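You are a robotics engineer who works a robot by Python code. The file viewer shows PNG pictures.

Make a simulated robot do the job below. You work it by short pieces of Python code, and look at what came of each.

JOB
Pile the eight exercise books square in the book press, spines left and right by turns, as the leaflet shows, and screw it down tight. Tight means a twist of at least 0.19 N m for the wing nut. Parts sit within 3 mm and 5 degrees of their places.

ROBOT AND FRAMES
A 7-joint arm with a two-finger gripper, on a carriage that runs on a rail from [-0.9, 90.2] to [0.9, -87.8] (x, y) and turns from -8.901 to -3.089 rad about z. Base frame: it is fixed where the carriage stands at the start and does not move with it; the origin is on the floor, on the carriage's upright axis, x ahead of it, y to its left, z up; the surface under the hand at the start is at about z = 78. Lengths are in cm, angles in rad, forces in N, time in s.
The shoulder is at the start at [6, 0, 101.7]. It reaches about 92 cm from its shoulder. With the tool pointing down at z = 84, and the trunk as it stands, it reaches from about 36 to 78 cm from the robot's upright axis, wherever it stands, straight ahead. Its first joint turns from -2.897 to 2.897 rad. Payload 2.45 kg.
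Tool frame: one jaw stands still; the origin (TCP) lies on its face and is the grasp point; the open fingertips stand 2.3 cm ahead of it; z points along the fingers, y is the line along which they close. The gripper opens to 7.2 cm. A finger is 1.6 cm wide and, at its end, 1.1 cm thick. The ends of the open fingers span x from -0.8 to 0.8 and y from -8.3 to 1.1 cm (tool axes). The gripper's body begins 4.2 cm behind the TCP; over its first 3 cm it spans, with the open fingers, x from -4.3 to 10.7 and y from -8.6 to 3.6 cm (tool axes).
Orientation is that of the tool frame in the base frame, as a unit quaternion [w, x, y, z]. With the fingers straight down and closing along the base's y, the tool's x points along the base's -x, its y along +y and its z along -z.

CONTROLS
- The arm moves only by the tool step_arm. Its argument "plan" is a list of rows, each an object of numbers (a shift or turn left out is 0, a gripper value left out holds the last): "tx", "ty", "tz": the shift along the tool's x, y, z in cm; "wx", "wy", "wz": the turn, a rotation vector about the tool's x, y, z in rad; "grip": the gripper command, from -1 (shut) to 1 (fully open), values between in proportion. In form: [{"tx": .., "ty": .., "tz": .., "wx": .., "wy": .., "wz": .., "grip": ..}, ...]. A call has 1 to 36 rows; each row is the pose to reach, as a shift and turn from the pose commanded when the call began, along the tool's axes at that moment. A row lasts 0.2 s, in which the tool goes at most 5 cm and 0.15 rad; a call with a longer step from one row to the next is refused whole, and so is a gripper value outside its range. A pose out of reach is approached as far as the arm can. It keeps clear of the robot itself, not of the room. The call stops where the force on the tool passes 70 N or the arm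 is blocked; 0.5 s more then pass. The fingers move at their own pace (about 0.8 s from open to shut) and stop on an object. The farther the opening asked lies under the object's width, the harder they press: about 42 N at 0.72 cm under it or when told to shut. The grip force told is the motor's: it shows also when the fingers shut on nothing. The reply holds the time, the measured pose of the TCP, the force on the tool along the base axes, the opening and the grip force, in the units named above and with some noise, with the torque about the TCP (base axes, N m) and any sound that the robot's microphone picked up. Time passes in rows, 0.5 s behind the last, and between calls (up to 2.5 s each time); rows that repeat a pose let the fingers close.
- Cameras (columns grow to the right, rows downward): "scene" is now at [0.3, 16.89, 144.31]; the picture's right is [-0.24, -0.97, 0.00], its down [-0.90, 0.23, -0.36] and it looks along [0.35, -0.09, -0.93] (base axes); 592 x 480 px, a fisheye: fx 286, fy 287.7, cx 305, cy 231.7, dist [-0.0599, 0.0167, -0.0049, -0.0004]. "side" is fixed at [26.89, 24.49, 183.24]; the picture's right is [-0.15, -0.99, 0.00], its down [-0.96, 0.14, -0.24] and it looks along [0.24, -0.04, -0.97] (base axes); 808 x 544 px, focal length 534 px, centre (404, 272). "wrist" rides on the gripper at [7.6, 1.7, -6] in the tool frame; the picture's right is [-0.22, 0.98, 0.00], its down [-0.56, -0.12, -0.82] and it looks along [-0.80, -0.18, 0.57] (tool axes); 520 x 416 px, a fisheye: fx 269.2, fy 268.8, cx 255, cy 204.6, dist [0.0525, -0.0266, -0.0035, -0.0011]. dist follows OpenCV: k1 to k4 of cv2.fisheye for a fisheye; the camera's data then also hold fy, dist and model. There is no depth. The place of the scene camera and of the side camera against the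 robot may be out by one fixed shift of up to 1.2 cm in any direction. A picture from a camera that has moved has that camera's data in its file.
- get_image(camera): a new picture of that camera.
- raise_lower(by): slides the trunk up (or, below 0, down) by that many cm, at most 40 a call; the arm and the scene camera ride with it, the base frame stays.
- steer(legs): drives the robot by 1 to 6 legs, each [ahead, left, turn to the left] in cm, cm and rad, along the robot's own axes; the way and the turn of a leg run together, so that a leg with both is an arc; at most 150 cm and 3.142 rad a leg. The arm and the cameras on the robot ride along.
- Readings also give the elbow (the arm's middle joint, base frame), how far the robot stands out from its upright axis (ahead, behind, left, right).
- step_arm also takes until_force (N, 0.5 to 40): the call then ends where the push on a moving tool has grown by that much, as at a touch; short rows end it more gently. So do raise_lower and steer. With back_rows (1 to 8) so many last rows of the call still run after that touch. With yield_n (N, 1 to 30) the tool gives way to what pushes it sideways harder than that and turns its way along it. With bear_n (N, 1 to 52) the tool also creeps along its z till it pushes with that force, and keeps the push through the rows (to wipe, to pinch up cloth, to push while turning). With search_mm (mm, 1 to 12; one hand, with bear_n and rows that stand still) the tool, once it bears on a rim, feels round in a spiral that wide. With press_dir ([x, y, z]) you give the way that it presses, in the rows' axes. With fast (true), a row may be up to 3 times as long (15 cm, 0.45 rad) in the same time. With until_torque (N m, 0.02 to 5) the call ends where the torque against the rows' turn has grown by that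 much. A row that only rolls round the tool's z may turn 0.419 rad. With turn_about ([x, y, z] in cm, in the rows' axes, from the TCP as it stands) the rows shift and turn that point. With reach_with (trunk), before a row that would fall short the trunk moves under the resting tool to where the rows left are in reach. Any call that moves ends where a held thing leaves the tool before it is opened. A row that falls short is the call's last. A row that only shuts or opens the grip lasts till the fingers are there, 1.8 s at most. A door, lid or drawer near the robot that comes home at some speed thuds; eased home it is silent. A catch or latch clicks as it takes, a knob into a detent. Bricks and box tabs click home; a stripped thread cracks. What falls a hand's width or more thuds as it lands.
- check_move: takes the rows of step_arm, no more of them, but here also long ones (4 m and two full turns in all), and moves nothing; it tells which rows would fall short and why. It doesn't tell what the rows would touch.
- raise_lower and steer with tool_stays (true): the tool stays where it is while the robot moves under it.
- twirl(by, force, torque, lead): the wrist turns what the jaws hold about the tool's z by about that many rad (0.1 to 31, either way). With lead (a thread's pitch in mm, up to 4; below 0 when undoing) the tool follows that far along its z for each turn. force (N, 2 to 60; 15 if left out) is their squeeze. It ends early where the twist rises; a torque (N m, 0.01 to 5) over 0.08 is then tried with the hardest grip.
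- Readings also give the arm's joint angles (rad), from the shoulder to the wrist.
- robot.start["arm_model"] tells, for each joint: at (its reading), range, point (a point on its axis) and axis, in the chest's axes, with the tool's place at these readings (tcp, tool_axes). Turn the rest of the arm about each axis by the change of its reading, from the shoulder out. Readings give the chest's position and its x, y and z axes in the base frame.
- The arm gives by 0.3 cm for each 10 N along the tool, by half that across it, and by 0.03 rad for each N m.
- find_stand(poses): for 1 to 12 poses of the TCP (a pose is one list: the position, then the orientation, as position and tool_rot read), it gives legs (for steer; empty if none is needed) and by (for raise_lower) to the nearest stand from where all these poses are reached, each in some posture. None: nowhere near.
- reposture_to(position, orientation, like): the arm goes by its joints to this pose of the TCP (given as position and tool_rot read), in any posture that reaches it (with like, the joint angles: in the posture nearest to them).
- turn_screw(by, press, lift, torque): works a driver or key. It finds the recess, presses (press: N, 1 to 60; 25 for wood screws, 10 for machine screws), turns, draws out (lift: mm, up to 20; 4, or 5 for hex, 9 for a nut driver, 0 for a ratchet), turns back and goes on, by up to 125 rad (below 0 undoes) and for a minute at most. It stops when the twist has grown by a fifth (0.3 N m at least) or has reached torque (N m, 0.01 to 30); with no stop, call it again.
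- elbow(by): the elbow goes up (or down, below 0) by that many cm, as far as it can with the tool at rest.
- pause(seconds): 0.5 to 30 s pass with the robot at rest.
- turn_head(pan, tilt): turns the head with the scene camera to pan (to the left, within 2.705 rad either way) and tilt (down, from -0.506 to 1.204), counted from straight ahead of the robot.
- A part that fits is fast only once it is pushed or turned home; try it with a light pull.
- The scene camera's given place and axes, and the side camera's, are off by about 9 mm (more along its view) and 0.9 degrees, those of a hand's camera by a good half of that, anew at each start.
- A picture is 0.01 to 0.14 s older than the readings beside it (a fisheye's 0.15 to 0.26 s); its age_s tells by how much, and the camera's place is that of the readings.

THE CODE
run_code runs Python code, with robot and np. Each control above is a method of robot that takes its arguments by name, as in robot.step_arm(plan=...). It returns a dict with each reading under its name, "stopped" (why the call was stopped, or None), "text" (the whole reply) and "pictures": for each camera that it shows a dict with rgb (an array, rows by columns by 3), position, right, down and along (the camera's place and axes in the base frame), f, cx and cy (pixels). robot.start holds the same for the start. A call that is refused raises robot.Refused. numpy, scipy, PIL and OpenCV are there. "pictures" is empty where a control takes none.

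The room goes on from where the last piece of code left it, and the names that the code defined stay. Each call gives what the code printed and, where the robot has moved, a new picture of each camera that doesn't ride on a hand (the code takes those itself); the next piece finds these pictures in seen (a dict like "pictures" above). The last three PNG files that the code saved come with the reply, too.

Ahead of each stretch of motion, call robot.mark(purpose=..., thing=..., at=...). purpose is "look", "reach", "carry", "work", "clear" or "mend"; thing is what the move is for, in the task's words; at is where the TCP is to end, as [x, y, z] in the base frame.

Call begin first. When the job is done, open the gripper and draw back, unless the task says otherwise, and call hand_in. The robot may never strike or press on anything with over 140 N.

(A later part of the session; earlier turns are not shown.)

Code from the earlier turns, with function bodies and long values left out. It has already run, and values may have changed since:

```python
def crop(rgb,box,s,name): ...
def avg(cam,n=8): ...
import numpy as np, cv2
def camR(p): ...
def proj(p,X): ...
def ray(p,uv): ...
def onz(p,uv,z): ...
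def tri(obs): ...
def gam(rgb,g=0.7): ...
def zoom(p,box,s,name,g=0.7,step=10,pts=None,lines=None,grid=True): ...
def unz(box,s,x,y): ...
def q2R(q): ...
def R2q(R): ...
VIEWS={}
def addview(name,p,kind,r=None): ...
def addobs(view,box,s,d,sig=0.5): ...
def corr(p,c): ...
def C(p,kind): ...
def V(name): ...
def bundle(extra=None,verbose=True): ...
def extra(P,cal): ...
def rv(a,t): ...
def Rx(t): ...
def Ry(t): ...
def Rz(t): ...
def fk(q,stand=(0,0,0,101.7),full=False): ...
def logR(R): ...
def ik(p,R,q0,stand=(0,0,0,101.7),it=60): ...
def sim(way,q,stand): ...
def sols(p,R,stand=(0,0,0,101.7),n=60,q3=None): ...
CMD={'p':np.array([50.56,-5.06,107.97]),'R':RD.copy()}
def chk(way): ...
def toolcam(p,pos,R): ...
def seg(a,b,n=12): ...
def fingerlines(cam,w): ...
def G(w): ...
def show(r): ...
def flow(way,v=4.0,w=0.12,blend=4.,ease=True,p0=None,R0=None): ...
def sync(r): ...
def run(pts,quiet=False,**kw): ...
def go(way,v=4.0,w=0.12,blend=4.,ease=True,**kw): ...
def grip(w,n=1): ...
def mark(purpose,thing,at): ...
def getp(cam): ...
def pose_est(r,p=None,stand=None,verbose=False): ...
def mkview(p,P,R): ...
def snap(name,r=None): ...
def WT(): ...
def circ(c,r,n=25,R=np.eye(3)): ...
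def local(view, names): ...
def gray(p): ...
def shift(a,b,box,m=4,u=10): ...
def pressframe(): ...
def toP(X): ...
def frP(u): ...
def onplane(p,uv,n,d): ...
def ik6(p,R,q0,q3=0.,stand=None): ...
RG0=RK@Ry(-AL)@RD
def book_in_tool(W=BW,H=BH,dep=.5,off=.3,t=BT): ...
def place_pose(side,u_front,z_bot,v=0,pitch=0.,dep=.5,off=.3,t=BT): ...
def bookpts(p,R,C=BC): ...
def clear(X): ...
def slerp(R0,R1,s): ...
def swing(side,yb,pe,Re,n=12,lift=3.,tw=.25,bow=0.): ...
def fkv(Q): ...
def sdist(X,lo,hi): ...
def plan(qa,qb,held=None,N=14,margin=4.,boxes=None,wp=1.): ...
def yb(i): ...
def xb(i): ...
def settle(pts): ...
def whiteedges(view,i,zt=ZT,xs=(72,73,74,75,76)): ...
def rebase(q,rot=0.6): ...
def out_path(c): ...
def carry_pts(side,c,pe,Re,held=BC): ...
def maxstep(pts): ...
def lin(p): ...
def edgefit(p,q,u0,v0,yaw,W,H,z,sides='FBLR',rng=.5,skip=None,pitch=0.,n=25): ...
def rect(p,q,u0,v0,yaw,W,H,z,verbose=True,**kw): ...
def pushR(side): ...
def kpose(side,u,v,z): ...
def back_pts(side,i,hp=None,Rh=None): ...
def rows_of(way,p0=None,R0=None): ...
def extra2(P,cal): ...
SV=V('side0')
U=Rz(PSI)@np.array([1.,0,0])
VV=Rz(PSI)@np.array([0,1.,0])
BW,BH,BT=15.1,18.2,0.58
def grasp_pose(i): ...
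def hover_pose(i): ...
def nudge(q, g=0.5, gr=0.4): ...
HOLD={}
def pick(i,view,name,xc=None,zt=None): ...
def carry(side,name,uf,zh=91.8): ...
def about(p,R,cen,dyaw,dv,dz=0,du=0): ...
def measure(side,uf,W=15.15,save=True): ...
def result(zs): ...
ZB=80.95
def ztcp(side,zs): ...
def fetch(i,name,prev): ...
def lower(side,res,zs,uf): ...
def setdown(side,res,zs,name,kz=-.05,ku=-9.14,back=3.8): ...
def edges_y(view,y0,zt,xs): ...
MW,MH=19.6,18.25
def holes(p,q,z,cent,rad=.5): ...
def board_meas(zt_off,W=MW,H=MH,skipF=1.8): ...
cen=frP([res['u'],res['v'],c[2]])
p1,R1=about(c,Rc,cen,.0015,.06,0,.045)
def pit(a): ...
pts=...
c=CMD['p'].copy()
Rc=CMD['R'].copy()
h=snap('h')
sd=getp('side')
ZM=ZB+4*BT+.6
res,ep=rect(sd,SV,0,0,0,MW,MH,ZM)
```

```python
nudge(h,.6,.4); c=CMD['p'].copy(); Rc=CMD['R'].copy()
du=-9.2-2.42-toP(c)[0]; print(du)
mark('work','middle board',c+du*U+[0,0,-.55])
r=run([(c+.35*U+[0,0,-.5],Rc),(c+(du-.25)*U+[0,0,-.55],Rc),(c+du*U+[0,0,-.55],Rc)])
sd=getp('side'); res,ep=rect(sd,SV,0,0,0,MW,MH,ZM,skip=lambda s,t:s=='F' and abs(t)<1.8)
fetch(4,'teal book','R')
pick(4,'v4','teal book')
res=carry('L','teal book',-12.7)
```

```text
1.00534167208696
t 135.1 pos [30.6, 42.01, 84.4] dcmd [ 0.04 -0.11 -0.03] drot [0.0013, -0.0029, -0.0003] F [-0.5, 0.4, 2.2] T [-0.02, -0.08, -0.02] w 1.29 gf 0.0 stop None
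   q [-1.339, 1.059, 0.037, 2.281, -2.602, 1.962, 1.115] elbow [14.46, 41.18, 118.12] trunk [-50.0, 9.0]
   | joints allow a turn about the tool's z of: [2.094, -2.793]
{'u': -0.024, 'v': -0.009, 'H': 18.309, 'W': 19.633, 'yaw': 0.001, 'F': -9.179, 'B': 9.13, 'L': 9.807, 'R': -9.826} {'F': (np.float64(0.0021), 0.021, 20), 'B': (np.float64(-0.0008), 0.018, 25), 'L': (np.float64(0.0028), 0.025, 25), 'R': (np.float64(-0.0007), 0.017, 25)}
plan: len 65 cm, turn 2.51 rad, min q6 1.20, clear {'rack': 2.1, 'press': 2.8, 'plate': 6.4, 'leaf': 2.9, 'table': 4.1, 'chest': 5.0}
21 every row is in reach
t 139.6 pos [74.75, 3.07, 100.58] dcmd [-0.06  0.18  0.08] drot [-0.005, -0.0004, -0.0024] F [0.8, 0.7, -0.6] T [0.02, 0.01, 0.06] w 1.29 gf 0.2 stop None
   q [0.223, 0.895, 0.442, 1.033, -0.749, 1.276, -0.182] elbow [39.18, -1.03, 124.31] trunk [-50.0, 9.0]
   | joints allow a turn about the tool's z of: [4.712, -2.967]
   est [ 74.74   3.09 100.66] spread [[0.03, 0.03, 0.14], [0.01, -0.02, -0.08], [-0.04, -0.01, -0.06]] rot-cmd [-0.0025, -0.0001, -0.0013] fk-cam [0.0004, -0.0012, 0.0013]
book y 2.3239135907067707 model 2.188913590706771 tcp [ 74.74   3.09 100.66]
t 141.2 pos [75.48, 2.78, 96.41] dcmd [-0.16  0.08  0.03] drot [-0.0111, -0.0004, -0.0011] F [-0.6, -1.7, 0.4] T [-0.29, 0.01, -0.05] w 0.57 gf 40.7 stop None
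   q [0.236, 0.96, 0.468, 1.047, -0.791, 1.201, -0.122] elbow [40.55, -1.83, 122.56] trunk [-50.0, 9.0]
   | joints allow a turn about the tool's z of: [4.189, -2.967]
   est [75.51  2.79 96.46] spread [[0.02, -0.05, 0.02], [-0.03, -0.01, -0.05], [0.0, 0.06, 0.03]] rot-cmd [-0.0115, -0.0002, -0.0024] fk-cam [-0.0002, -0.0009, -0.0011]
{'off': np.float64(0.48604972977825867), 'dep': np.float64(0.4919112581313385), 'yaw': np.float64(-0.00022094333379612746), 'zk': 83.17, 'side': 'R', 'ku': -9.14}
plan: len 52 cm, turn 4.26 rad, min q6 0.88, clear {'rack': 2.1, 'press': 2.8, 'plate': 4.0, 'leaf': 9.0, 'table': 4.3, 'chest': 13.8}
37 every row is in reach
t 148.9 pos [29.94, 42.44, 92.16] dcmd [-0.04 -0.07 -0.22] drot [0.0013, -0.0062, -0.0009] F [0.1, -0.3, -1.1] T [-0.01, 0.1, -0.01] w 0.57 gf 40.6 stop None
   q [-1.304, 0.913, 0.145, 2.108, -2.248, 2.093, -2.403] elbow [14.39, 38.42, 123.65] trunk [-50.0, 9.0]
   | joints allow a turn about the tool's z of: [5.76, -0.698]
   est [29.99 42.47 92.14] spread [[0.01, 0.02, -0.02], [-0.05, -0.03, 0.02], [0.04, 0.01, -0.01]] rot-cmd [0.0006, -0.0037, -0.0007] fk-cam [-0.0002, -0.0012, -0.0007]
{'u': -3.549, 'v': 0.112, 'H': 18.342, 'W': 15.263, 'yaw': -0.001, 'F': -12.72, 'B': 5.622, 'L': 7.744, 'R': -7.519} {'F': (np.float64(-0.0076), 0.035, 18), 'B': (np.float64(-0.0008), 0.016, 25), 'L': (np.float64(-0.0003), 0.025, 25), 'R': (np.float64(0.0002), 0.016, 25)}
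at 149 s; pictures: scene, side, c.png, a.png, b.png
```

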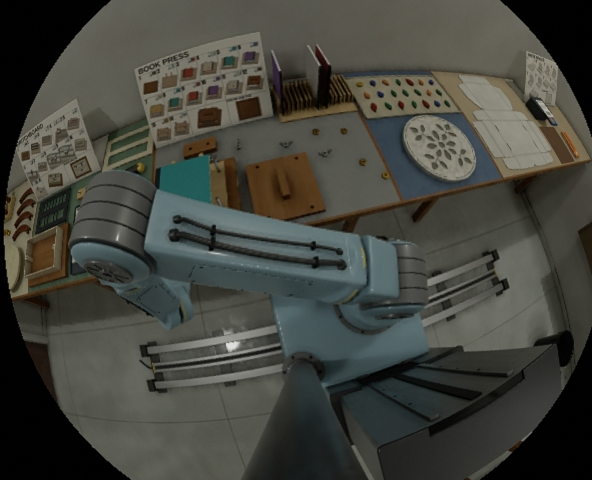

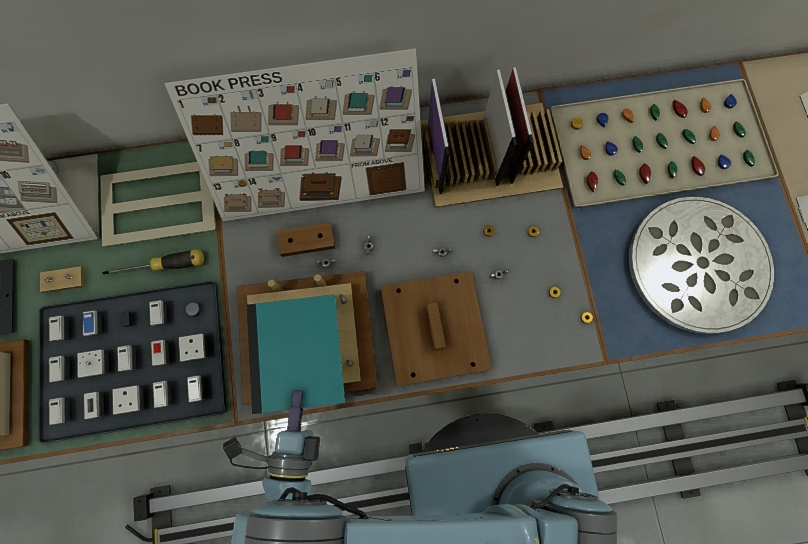

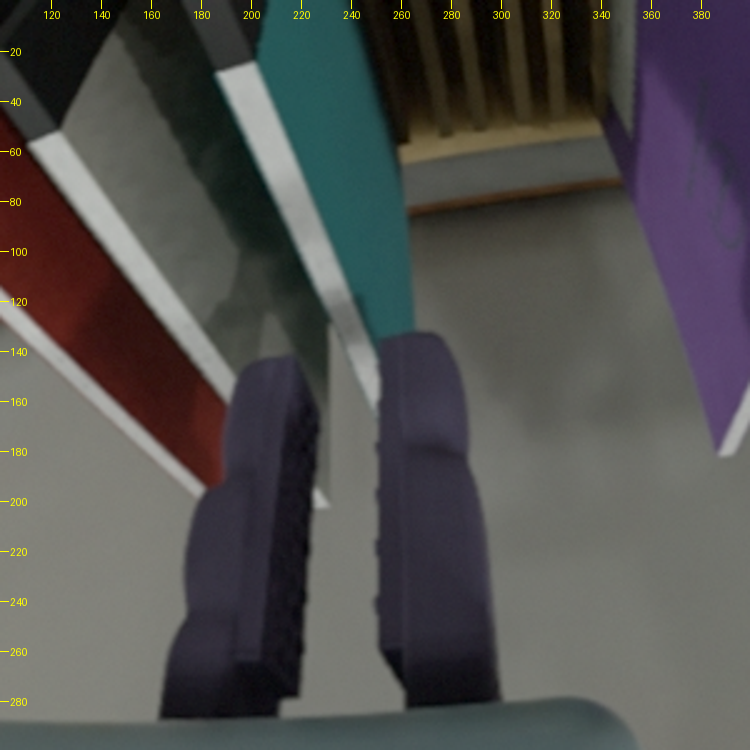

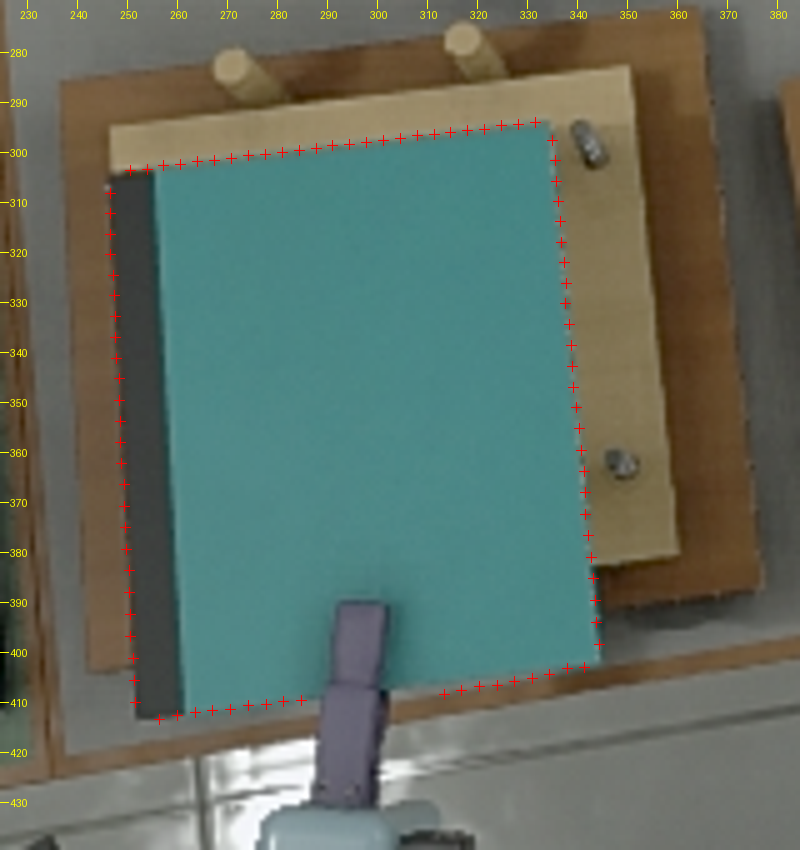

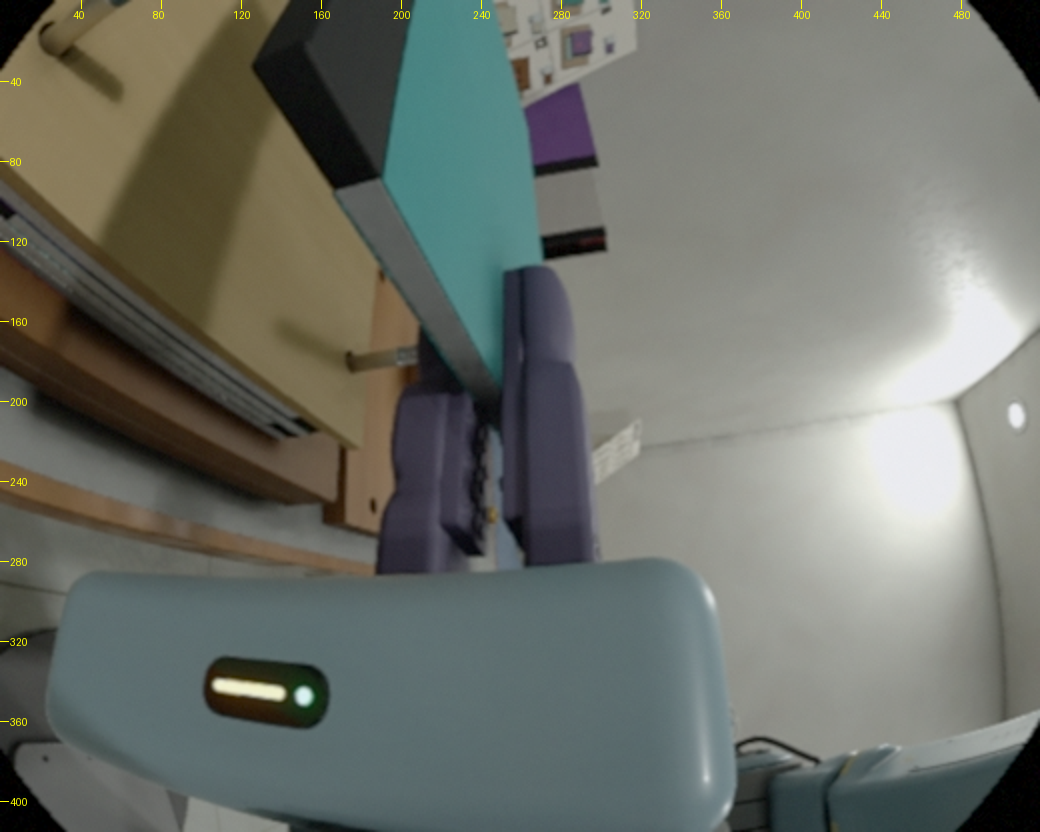

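```python
def pick(i,view,name):
    e=whiteedges(view,i,zt=96.85,xs=(72,73,74)); ym=np.median(e[:,1:].mean(1))+.035
    q=VIEWS[view]['p']; print('book y',ym,'model',yb(i),'tcp',q['P'])
    assert abs(ym-yb(i))<.25 and -.05<q['P'][1]-ym-.35<.75
    y=.35*ym+.65*yb(i); nudge(q)
    gp=grasp_pose(i); gp[1]=y+.33
    mark('reach',name,gp)
    r=run(flow([(gp-1.0*RG0[:,2]+[0,.3,0],RG0,None,3),(gp,RG0,None,1.5)],blend=2)+[(gp,RG0,-1.)])
    assert .4<r['gripper_width']<.75 and not r['stopped']
    g=snap('g%d'%i); HOLD.update(off=xb(i)-.05-g['P'][0],dep=96.95-g['P'][2]); print(HOLD)
ZS=ZM
res=lower('L',res,ZS,-12.65)
assert abs(res['v'])<.35 and abs(res['yaw'])<.02 and abs(res['W']-15.2)<.25
res=setdown('L',res,ZS,'teal book',ku=-9.2)
```

```text
t 150.0 pos [30.02, 42.18, 84.76] dcmd [-0.03 -0.16 -0.29] drot [-0.0024, -0.0037, -0.0033] F [-0.2, 0.3, -1.3] T [0.01, 0.07, 0.0] w 0.57 gf 40.6 stop None
   q [-1.299, 1.094, 0.145, 2.042, -2.271, 2.105, -2.299] elbow [15.42, 41.41, 116.86] trunk [-50.0, 9.0]
   | joints allow a turn about the tool's z of: [5.76, -0.873]
   est [30.08 42.27 84.85] spread [[-0.04, -0.0, 0.06], [-0.06, -0.09, -0.09], [0.1, 0.09, 0.03]] rot-cmd [-0.002, -0.0026, 0.0003] fk-cam [0.0005, -0.0004, 0.0015]
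{'u': -3.441, 'v': -0.035, 'H': 18.403, 'W': 15.263, 'yaw': -0.001, 'F': -12.642, 'B': 5.761, 'L': 7.597, 'R': -7.666} {'F': (np.float64(-0.0126), 0.027, 18), 'B': (np.float64(0.0005), 0.011, 25), 'L': (np.float64(-0.0023), 0.024, 25), 'R': (np.float64(0.0023), 0.019, 25)}
t 150.8 pos [29.98, 42.28, 84.47] dcmd [-0.07 -0.06 -0.25] drot [-0.0002, -0.002, 0.0001] F [0.0, 0.4, -1.1] T [0.01, 0.05, 0.0] w 0.57 gf 41.1 stop None
   q [-1.3, 1.101, 0.145, 2.037, -2.269, 2.105, -2.295] elbow [15.69, 41.69, 116.66] trunk [-50.0, 9.0]
   | joints allow a turn about the tool's z of: [5.76, -0.873]
t 154.3 pos [31.4, 42.02, 87.23] dcmd [-0.01  0.03  0.18] drot [-0.0023, -0.0042, 0.0034] F [-0.8, -0.2, -0.5] T [-0.01, 0.04, -0.03] w 1.28 gf 0.1 stop None
   q [-1.058, 0.888, 0.36, 2.244, -2.365, 1.787, -2.239] elbow [21.16, 34.86, 124.58] trunk [-50.0, 9.0]
   | joints allow a turn about the tool's z of: [5.585, -1.047]
   est [31.42 42.   87.27] spread [[-0.06, -0.04, 0.07], [-0.02, 0.02, -0.04], [0.08, 0.02, -0.02]] rot-cmd [-0.0028, -0.0025, 0.0043] fk-cam [0.0025, 0.0005, 0.0002]
{'u': -0.128, 'v': -0.078, 'H': 18.338, 'W': 15.167, 'yaw': -0.001, 'F': -9.297, 'B': 9.041, 'L': 7.505, 'R': -7.662} {'F': (np.float64(0.0008), 0.014, 20), 'B': (np.float64(-0.0012), 0.015, 19), 'L': (np.float64(0.0), 0.018, 19), 'R': (np.float64(-0.0013), 0.043, 19)}
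at 154 s; pictures: scene, side, a.png, b.png
```

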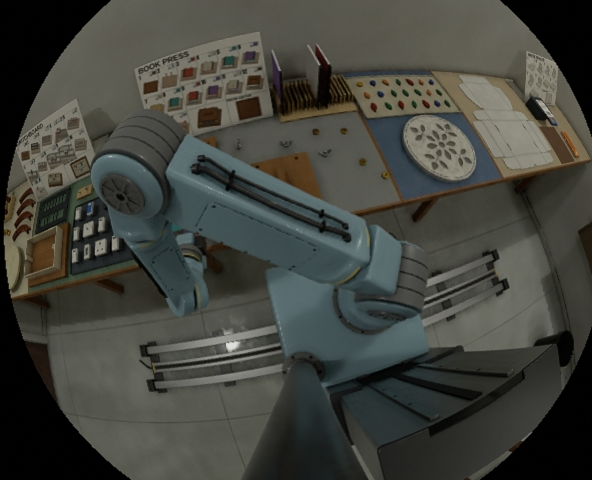

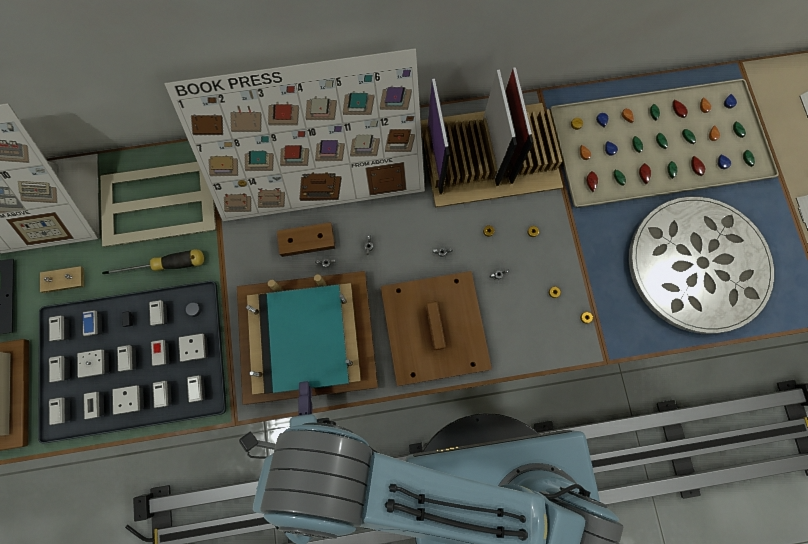

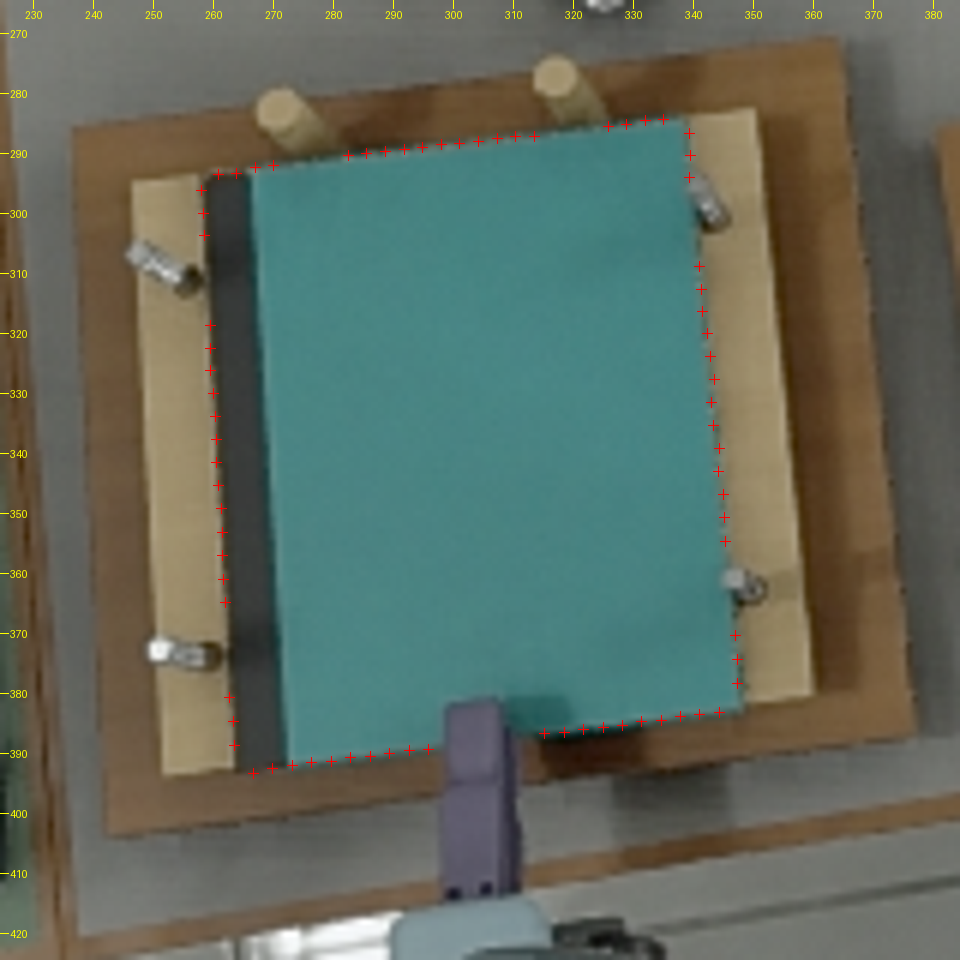

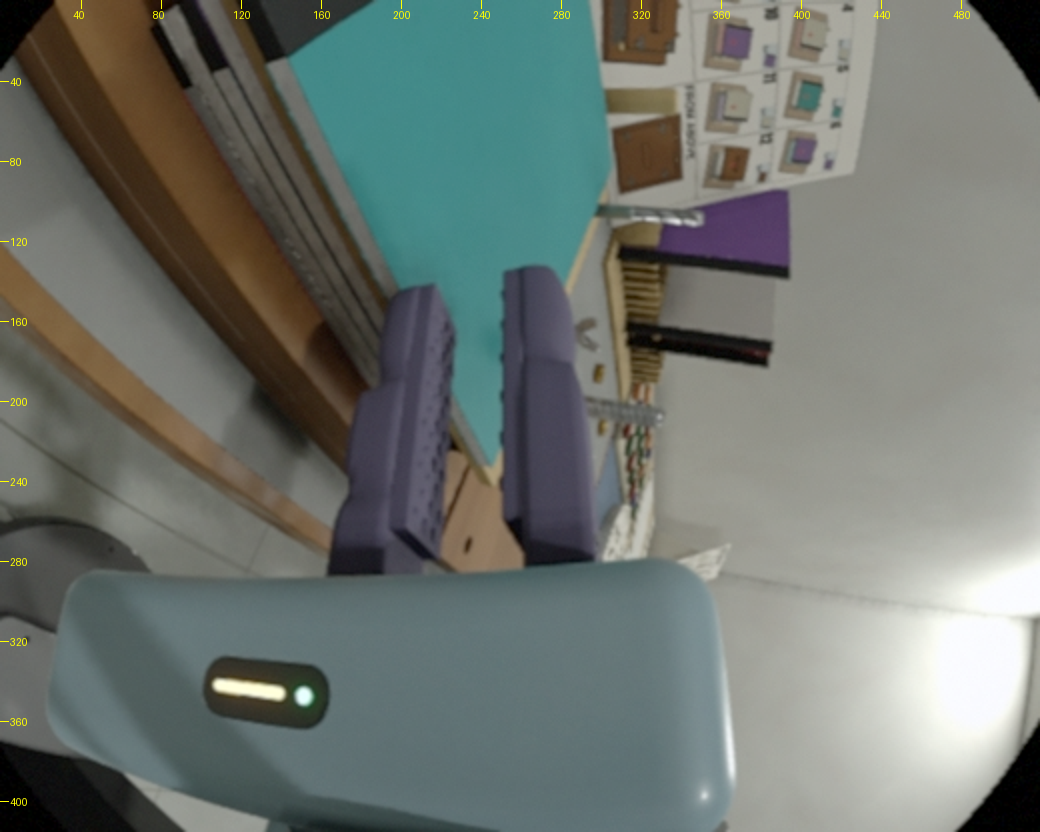

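```python
def topup(d,zs):
    c=CMD['p'].copy(); Rc=CMD['R'].copy()
    r=run([(c+d*U,Rc)]); return result(zs)
res=topup(.13,ZS)
nudge(VIEWS['h']['p'],.5,.4)
fetch(6,'red book','L')
pick(6,'v6','red book')
res=carry('R','red book',-12.7)
```

```text
t 155.0 pos [31.25, 41.8, 87.2] dcmd [-0.28 -0.18  0.15] drot [-0.0023, -0.0042, 0.0034] F [-0.7, 0.2, 0.7] T [-0.02, 0.03, -0.04] w 1.28 gf 0.7 stop None
   q [-1.056, 0.89, 0.358, 2.246, -2.367, 1.785, -2.236] elbow [21.54, 34.77, 124.38] trunk [-50.0, 9.0]
   | joints allow a turn about the tool's z of: [5.585, -1.047]
   est [31.37 41.83 87.25] spread [[0.09, -0.0, -0.03], [-0.12, -0.03, -0.05], [0.02, 0.03, 0.07]] rot-cmd [-0.0023, -0.0015, 0.0029] fk-cam [-0.0006, 0.0008, 0.0015]
{'u': -0.102, 'v': -0.064, 'H': 18.312, 'W': 15.152, 'yaw': 0.0, 'F': -9.258, 'B': 9.054, 'L': 7.512, 'R': -7.64} {'F': (np.float64(0.0001), 0.019, 20), 'B': (np.float64(0.0021), 0.014, 19), 'L': (np.float64(0.0008), 0.021, 19), 'R': (np.float64(-0.0025), 0.045, 19)}
plan: len 67 cm, turn 4.48 rad, min q6 1.22, clear {'rack': 2.1, 'press': 2.2, 'plate': 14.1, 'leaf': 3.0, 'table': 6.1, 'chest': 11.5}
35 every row is in reach
t 162.2 pos [74.85, -3.32, 100.52] dcmd [-0.05 -0.19  0.02] drot [0.0046, -0.0023, 0.0025] F [-0.1, 0.0, -0.1] T [0.01, 0.04, 0.01] w 1.28 gf 0.0 stop None
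   q [0.401, 0.96, 0.67, 0.995, -0.958, 1.349, -0.223] elbow [39.12, -6.57, 122.43] trunk [-50.0, 9.0]
   | joints allow a turn about the tool's z of: [4.712, -2.793]
   est [ 74.82  -3.25 100.57] spread [[0.09, 0.07, 0.02], [0.03, -0.07, -0.05], [-0.11, 0.0, 0.03]] rot-cmd [0.0043, -0.0008, 0.0022] fk-cam [-0.0002, -0.0009, 0.0015]
book y -3.8230141581832857 model -3.833014158183286 tcp [ 74.82  -3.25 100.57]
t 163.9 pos [75.86, -3.57, 96.3] dcmd [ 0.13 -0.07 -0.08] drot [-0.0036, 0.0016, 0.0037] F [-0.6, 0.0, 1.5] T [0.01, -0.01, 0.0] w 0.55 gf 41.2 stop None
   q [0.398, 1.03, 0.677, 0.99, -0.993, 1.293, -0.183] elbow [40.24, -6.81, 119.98] trunk [-50.0, 9.0]
   | joints allow a turn about the tool's z of: [4.189, -2.793]
   est [75.79 -3.44 96.33] spread [[0.03, 0.02, 0.01], [0.07, -0.13, -0.03], [-0.1, 0.11, 0.03]] rot-cmd [-0.0042, 0.002, 0.0021] fk-cam [0.0017, 0.0017, 0.0006]
{'off': np.float64(0.29103105256193373), 'dep': np.float64(0.6175246204149971), 'yaw': np.float64(-0.00022094333379612746), 'zk': 84.35, 'side': 'L', 'ku': -9.2}
plan: len 56 cm, turn 2.42 rad, min q6 0.89, clear {'rack': 2.1, 'press': 3.0, 'plate': 6.1, 'leaf': 10.0, 'table': 5.2, 'chest': 7.5}
24 every row is in reach
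t 168.9 pos [30.22, 41.77, 91.75] dcmd [ 0.14  0.04 -0.05] drot [-0.0032, 0.0027, 0.0006] F [0.6, 0.1, -0.9] T [-0.01, 0.1, 0.0] w 0.55 gf 40.8 stop None
   q [-1.274, 0.892, 0.131, 2.358, -2.669, 2.103, 0.908] elbow [15.56, 37.68, 123.84] trunk [-50.0, 9.0]
   | joints allow a turn about the tool's z of: [2.269, -3.142]
   est [30.22 41.81 91.74] spread [[-0.07, -0.04, -0.02], [0.0, -0.04, 0.01], [0.07, 0.07, 0.01]] rot-cmd [-0.0023, 0.0003, 0.0014] fk-cam [-0.0009, 0.0028, 0.0004]
{'u': -3.45, 'v': -0.222, 'H': 18.268, 'W': 15.446, 'yaw': 0.0, 'F': -12.584, 'B': 5.684, 'L': 7.501, 'R': -7.945} {'F': (np.float64(0.0011), 0.033, 18), 'B': (np.float64(-0.0014), 0.013, 25), 'L': (np.float64(0.0016), 0.028, 25), 'R': (np.float64(-0.0006), 0.016, 25)}
at 169 s; pictures: scene, side, c.png, a.png, b.png
```

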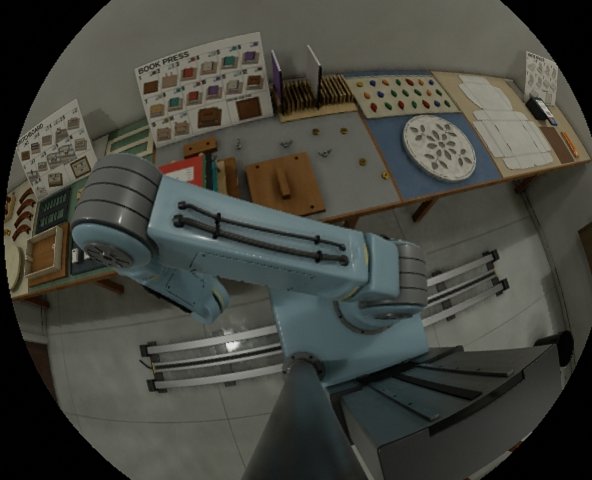

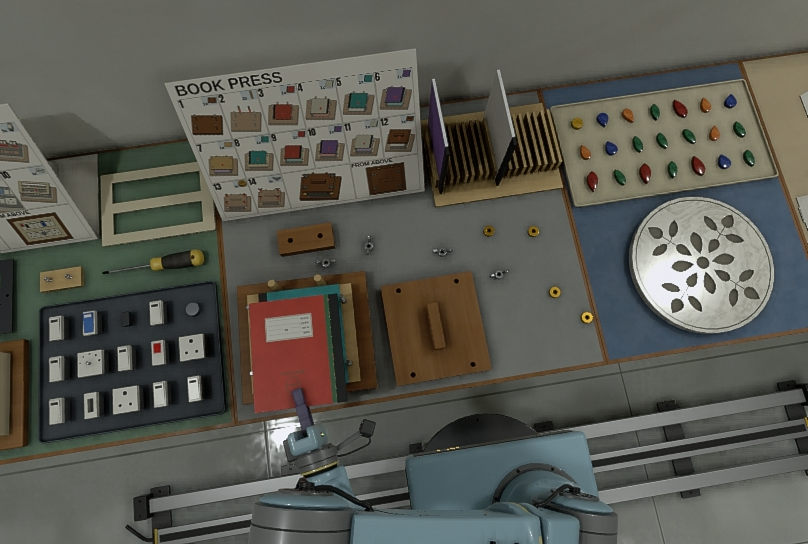

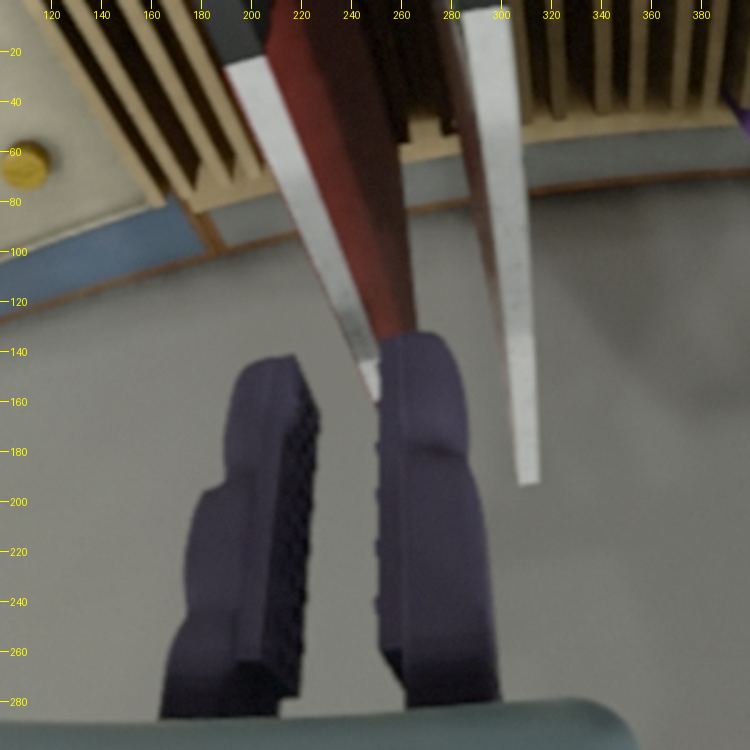

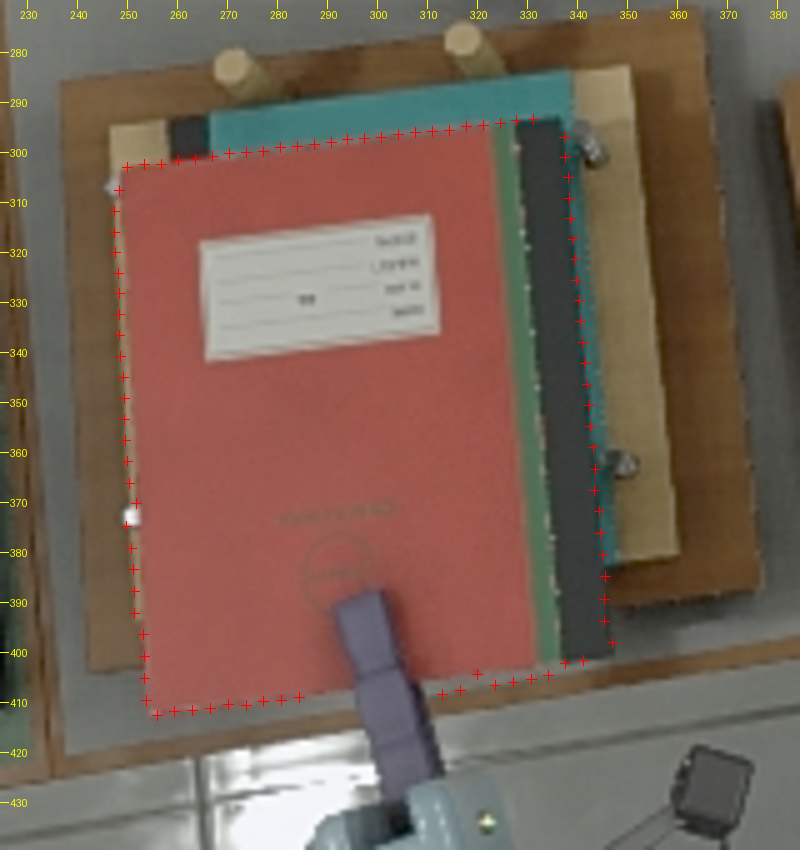

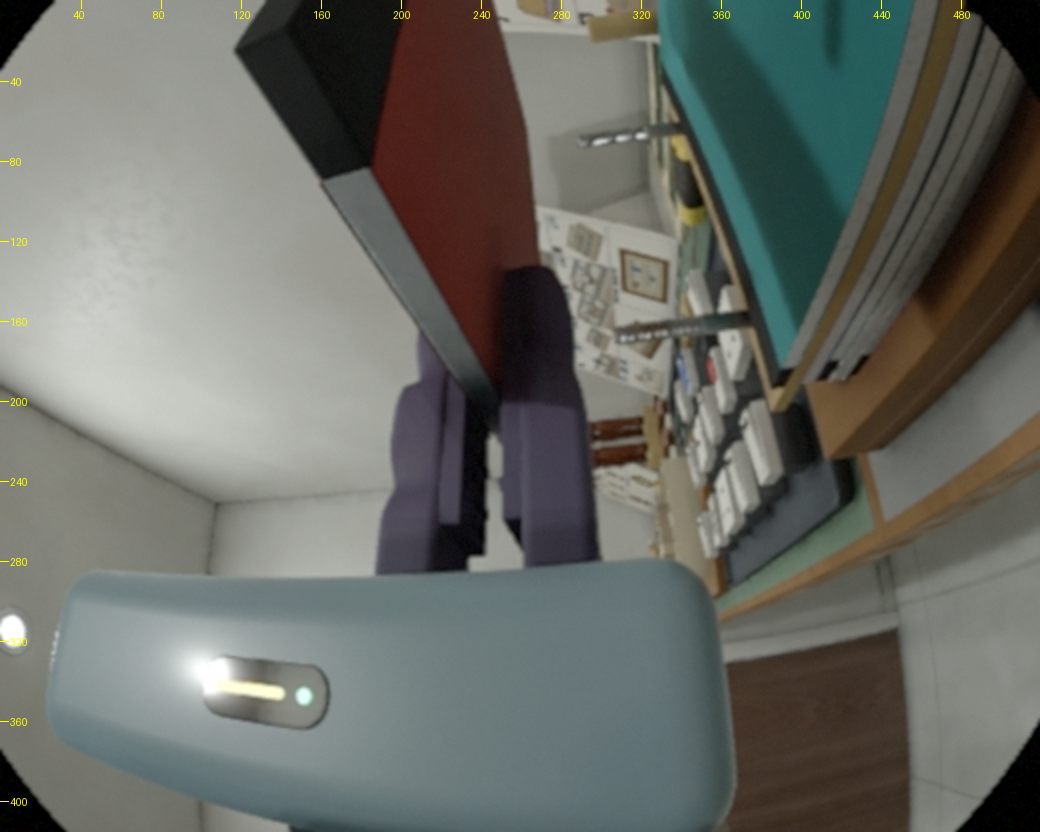

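```python
res['v']=res['R']+7.62
ZS=ZM+BT
res=lower('R',res,ZS,-12.7)
assert abs(res['v'])<.35 and abs(res['yaw'])<.02 and abs(res['W']-15.2)<.25
res=setdown('R',res,ZS,'red book',kz=-.15,ku=-9.17)
```

```text
t 170.1 pos [30.2, 42.09, 85.31] dcmd [0.16 0.02 0.26] drot [-0.002, -0.0002, -0.0021] F [0.9, -0.2, -1.1] T [0.02, 0.08, -0.03] w 0.55 gf 40.2 stop None
   q [-1.363, 1.07, 0.024, 2.267, -2.611, 2.039, 1.063] elbow [13.78, 41.51, 117.6] trunk [-50.0, 9.0]
   | joints allow a turn about the tool's z of: [2.094, -2.793]
   est [30.26 42.19 85.28] spread [[0.06, 0.06, 0.0], [-0.06, -0.1, 0.03], [-0.0, 0.04, -0.04]] rot-cmd [-0.0018, 0.0006, -0.002] fk-cam [0.0021, 0.0001, 0.0007]
{'u': -3.396, 'v': -0.022, 'H': 18.284, 'W': 15.529, 'yaw': -0.003, 'F': -12.539, 'B': 5.746, 'L': 7.742, 'R': -7.787} {'F': (np.float64(-0.0042), 0.037, 18), 'B': (np.float64(-0.0024), 0.021, 25), 'L': (np.float64(-0.0059), 0.026, 25), 'R': (np.float64(0.0019), 0.04, 25)}
Traceback (most recent call last):
  File "code65", line 5, in <module>
    assert abs(res['v'])<.35 and abs(res['yaw'])<.02 and abs(res['W']-15.2)<.25
           ^^^^^^^^^^^^^^^^^^^^^^^^^^^^^^^^^^^^^^^^^^^^^^^^^^^^^^^^^^^^^^^^^^^^
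AssertionError
at 170 s; pictures: scene, side, a.png, b.png
```

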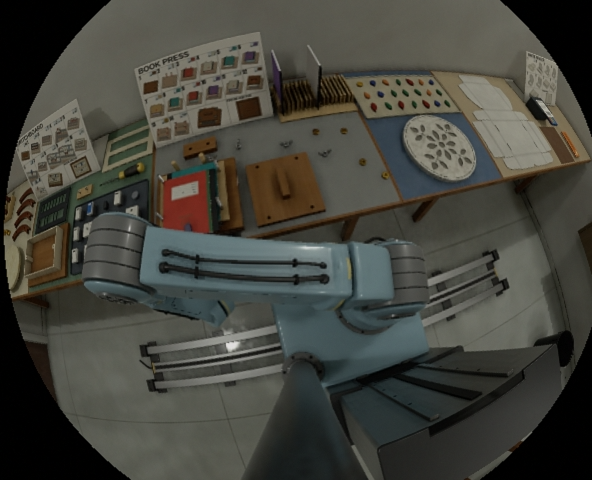

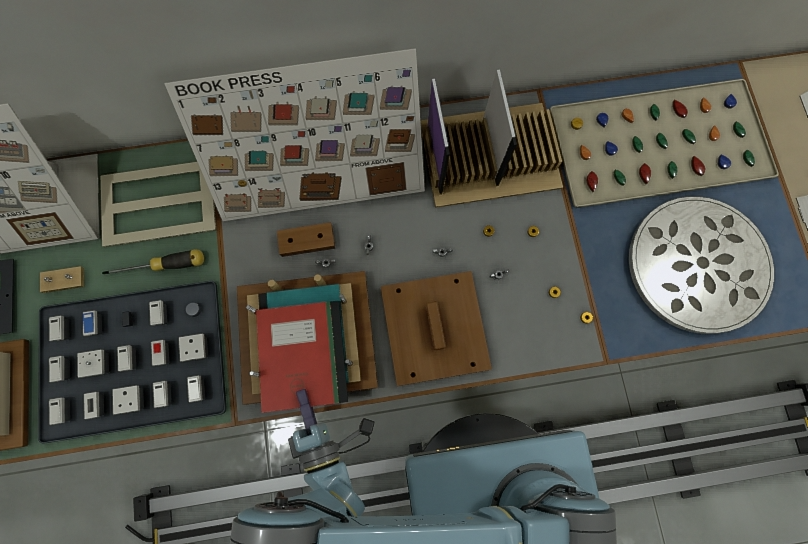

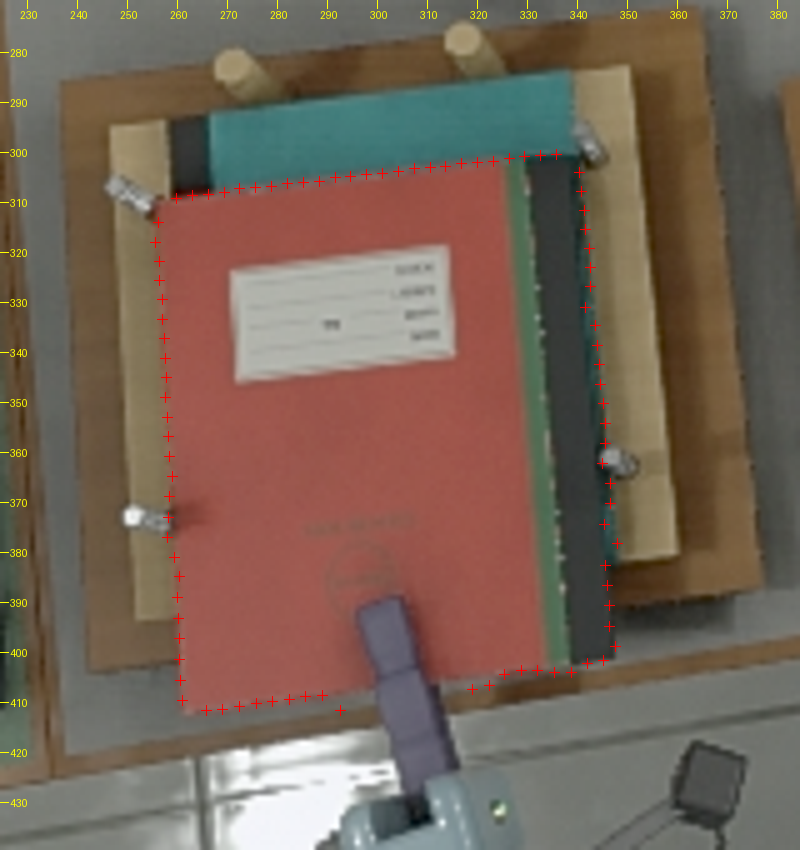

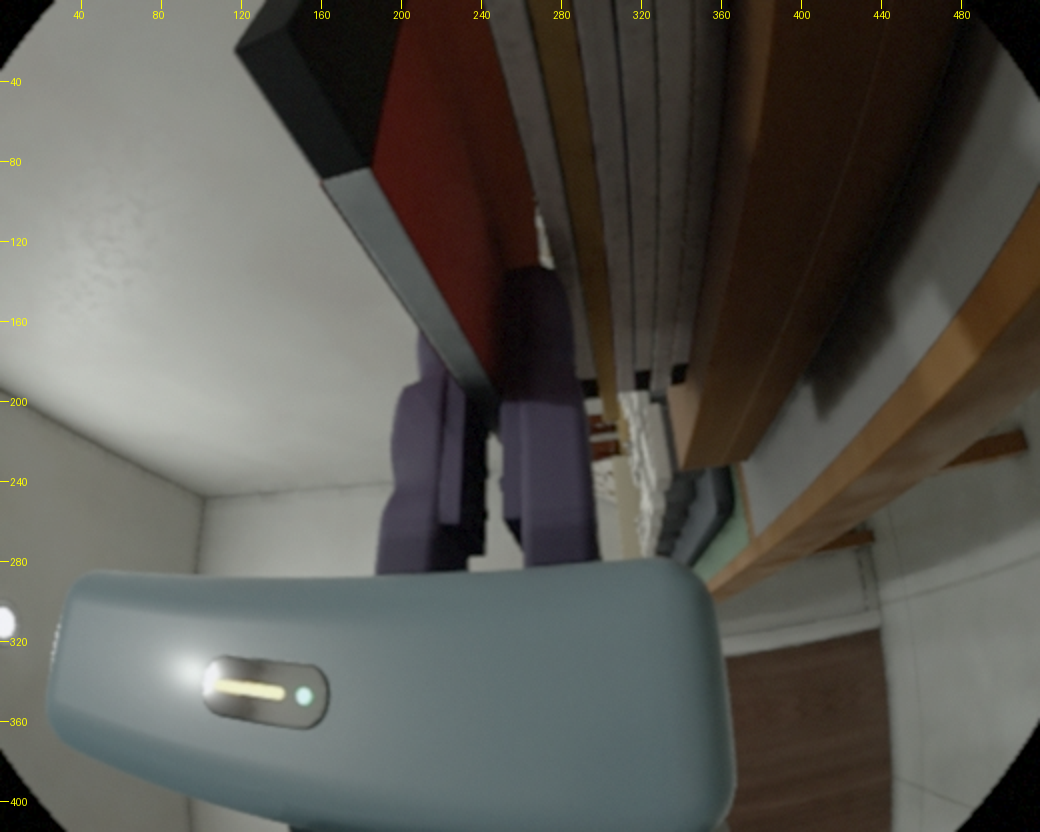

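```python
def setdown(side,res,zs,name,kz=-.1,ku=-9.17,back=3.8,du=0.):
    h=VIEWS['h']['p']; c=CMD['p'].copy(); Rc=CMD['R'].copy(); cen=frP([res['u'],res['v'],c[2]])
    dz=ztcp(side,zs)+.07-h['P'][2]; ez=h['P'][2]-c[2]
    p1,R1=about(c,Rc,cen,-.6*res['yaw'],-.8*(res['v']+.03),0,du)
    pf=p1+[0,0,dz]; sg=1 if side=='L' else -1
    r=run([(p1+[0,0,dz*.45],R1),(p1+[0,0,dz*.85],R1),(pf,R1)]); assert not r['stopped']
    ez=.5*(ez+r['position'][2]-pf[2])*.6; CMD['p']=CMD['p']+[0,0,ez]; pf=CMD['p'].copy()
    mark('clear',name,pf-back*U)
    Rp_=pushR(side); zk=zs+BT-.05+kz; uF=res['B']-18.28+du; p2=pf+[0,0,.3*sg]
    pts=[(pf,R1,G(1.3))]+flow([(p2-.4*U,R1,None,1.),(p2-back*U,R1,None,2.5),(kpose(side,uF-.8,0,zk),Rp_,None,2.5)],blend=1.2,p0=pf,R0=R1,w=.14)
    r=run(pts,quiet=True); assert not r['stopped']
    mark('work',name,kpose(side,-9.2,0,zk))
    r=run(flow([(kpose(side,uF+.3,0,zk),Rp_,None,.9),(kpose(side,-9.7,0,zk),Rp_,None,1.3),(kpose(side,ku,0,zk),Rp_,None,.4)],blend=2.5))
    HOLD.update(zk=zk,side=side,ku=ku)
    return result(zs)
res['v']=res['L']-7.62
res=setdown('R',res,ZS,'red book',kz=-.15,ku=-9.2,du=-.15)
```

```text
t 170.9 pos [30.11, 42.0, 84.29] dcmd [ 0.22  0.07 -0.  ] drot [-0.0018, -0.0022, -0.0021] F [0.5, 1.1, 2.2] T [0.02, -0.01, 0.05] w 0.55 gf 40.6 stop None
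   q [-1.403, 1.1, -0.016, 2.26, -2.576, 2.0, 1.117] elbow [12.64, 42.18, 116.97] trunk [-50.0, 9.0]
   | joints allow a turn about the tool's z of: [2.094, -2.443]
t 174.7 pos [30.86, 42.02, 85.91] dcmd [-0.03  0.02 -0.21] drot [-0.0037, 0.0029, 0.0007] F [-2.3, 0.0, 0.1] T [-0.01, 0.02, 0.01] w 1.28 gf 0.0 stop None
   q [-1.15, 0.906, 0.258, 2.231, -2.302, 1.693, 0.984] elbow [19.0, 36.29, 123.99] trunk [-50.0, 9.0]
   | joints allow a turn about the tool's z of: [2.443, -4.363]
   est [30.92 42.04 85.94] spread [[0.04, 0.01, -0.04], [-0.06, -0.02, -0.03], [0.02, 0.01, 0.08]] rot-cmd [-0.0055, 0.0018, 0.0014] fk-cam [0.0014, 0.0004, 0.0]
{'u': 0.103, 'v': -0.052, 'H': 18.28, 'W': 15.254, 'yaw': -0.0, 'F': -9.037, 'B': 9.243, 'L': 7.575, 'R': -7.679} {'F': (np.float64(-0.0031), 0.047, 20), 'B': (np.float64(0.0011), 0.027, 19), 'L': (np.float64(-0.0003), 0.022, 19), 'R': (np.float64(0.0002), 0.019, 19)}
at 175 s; pictures: scene, side, a.png, b.png
```

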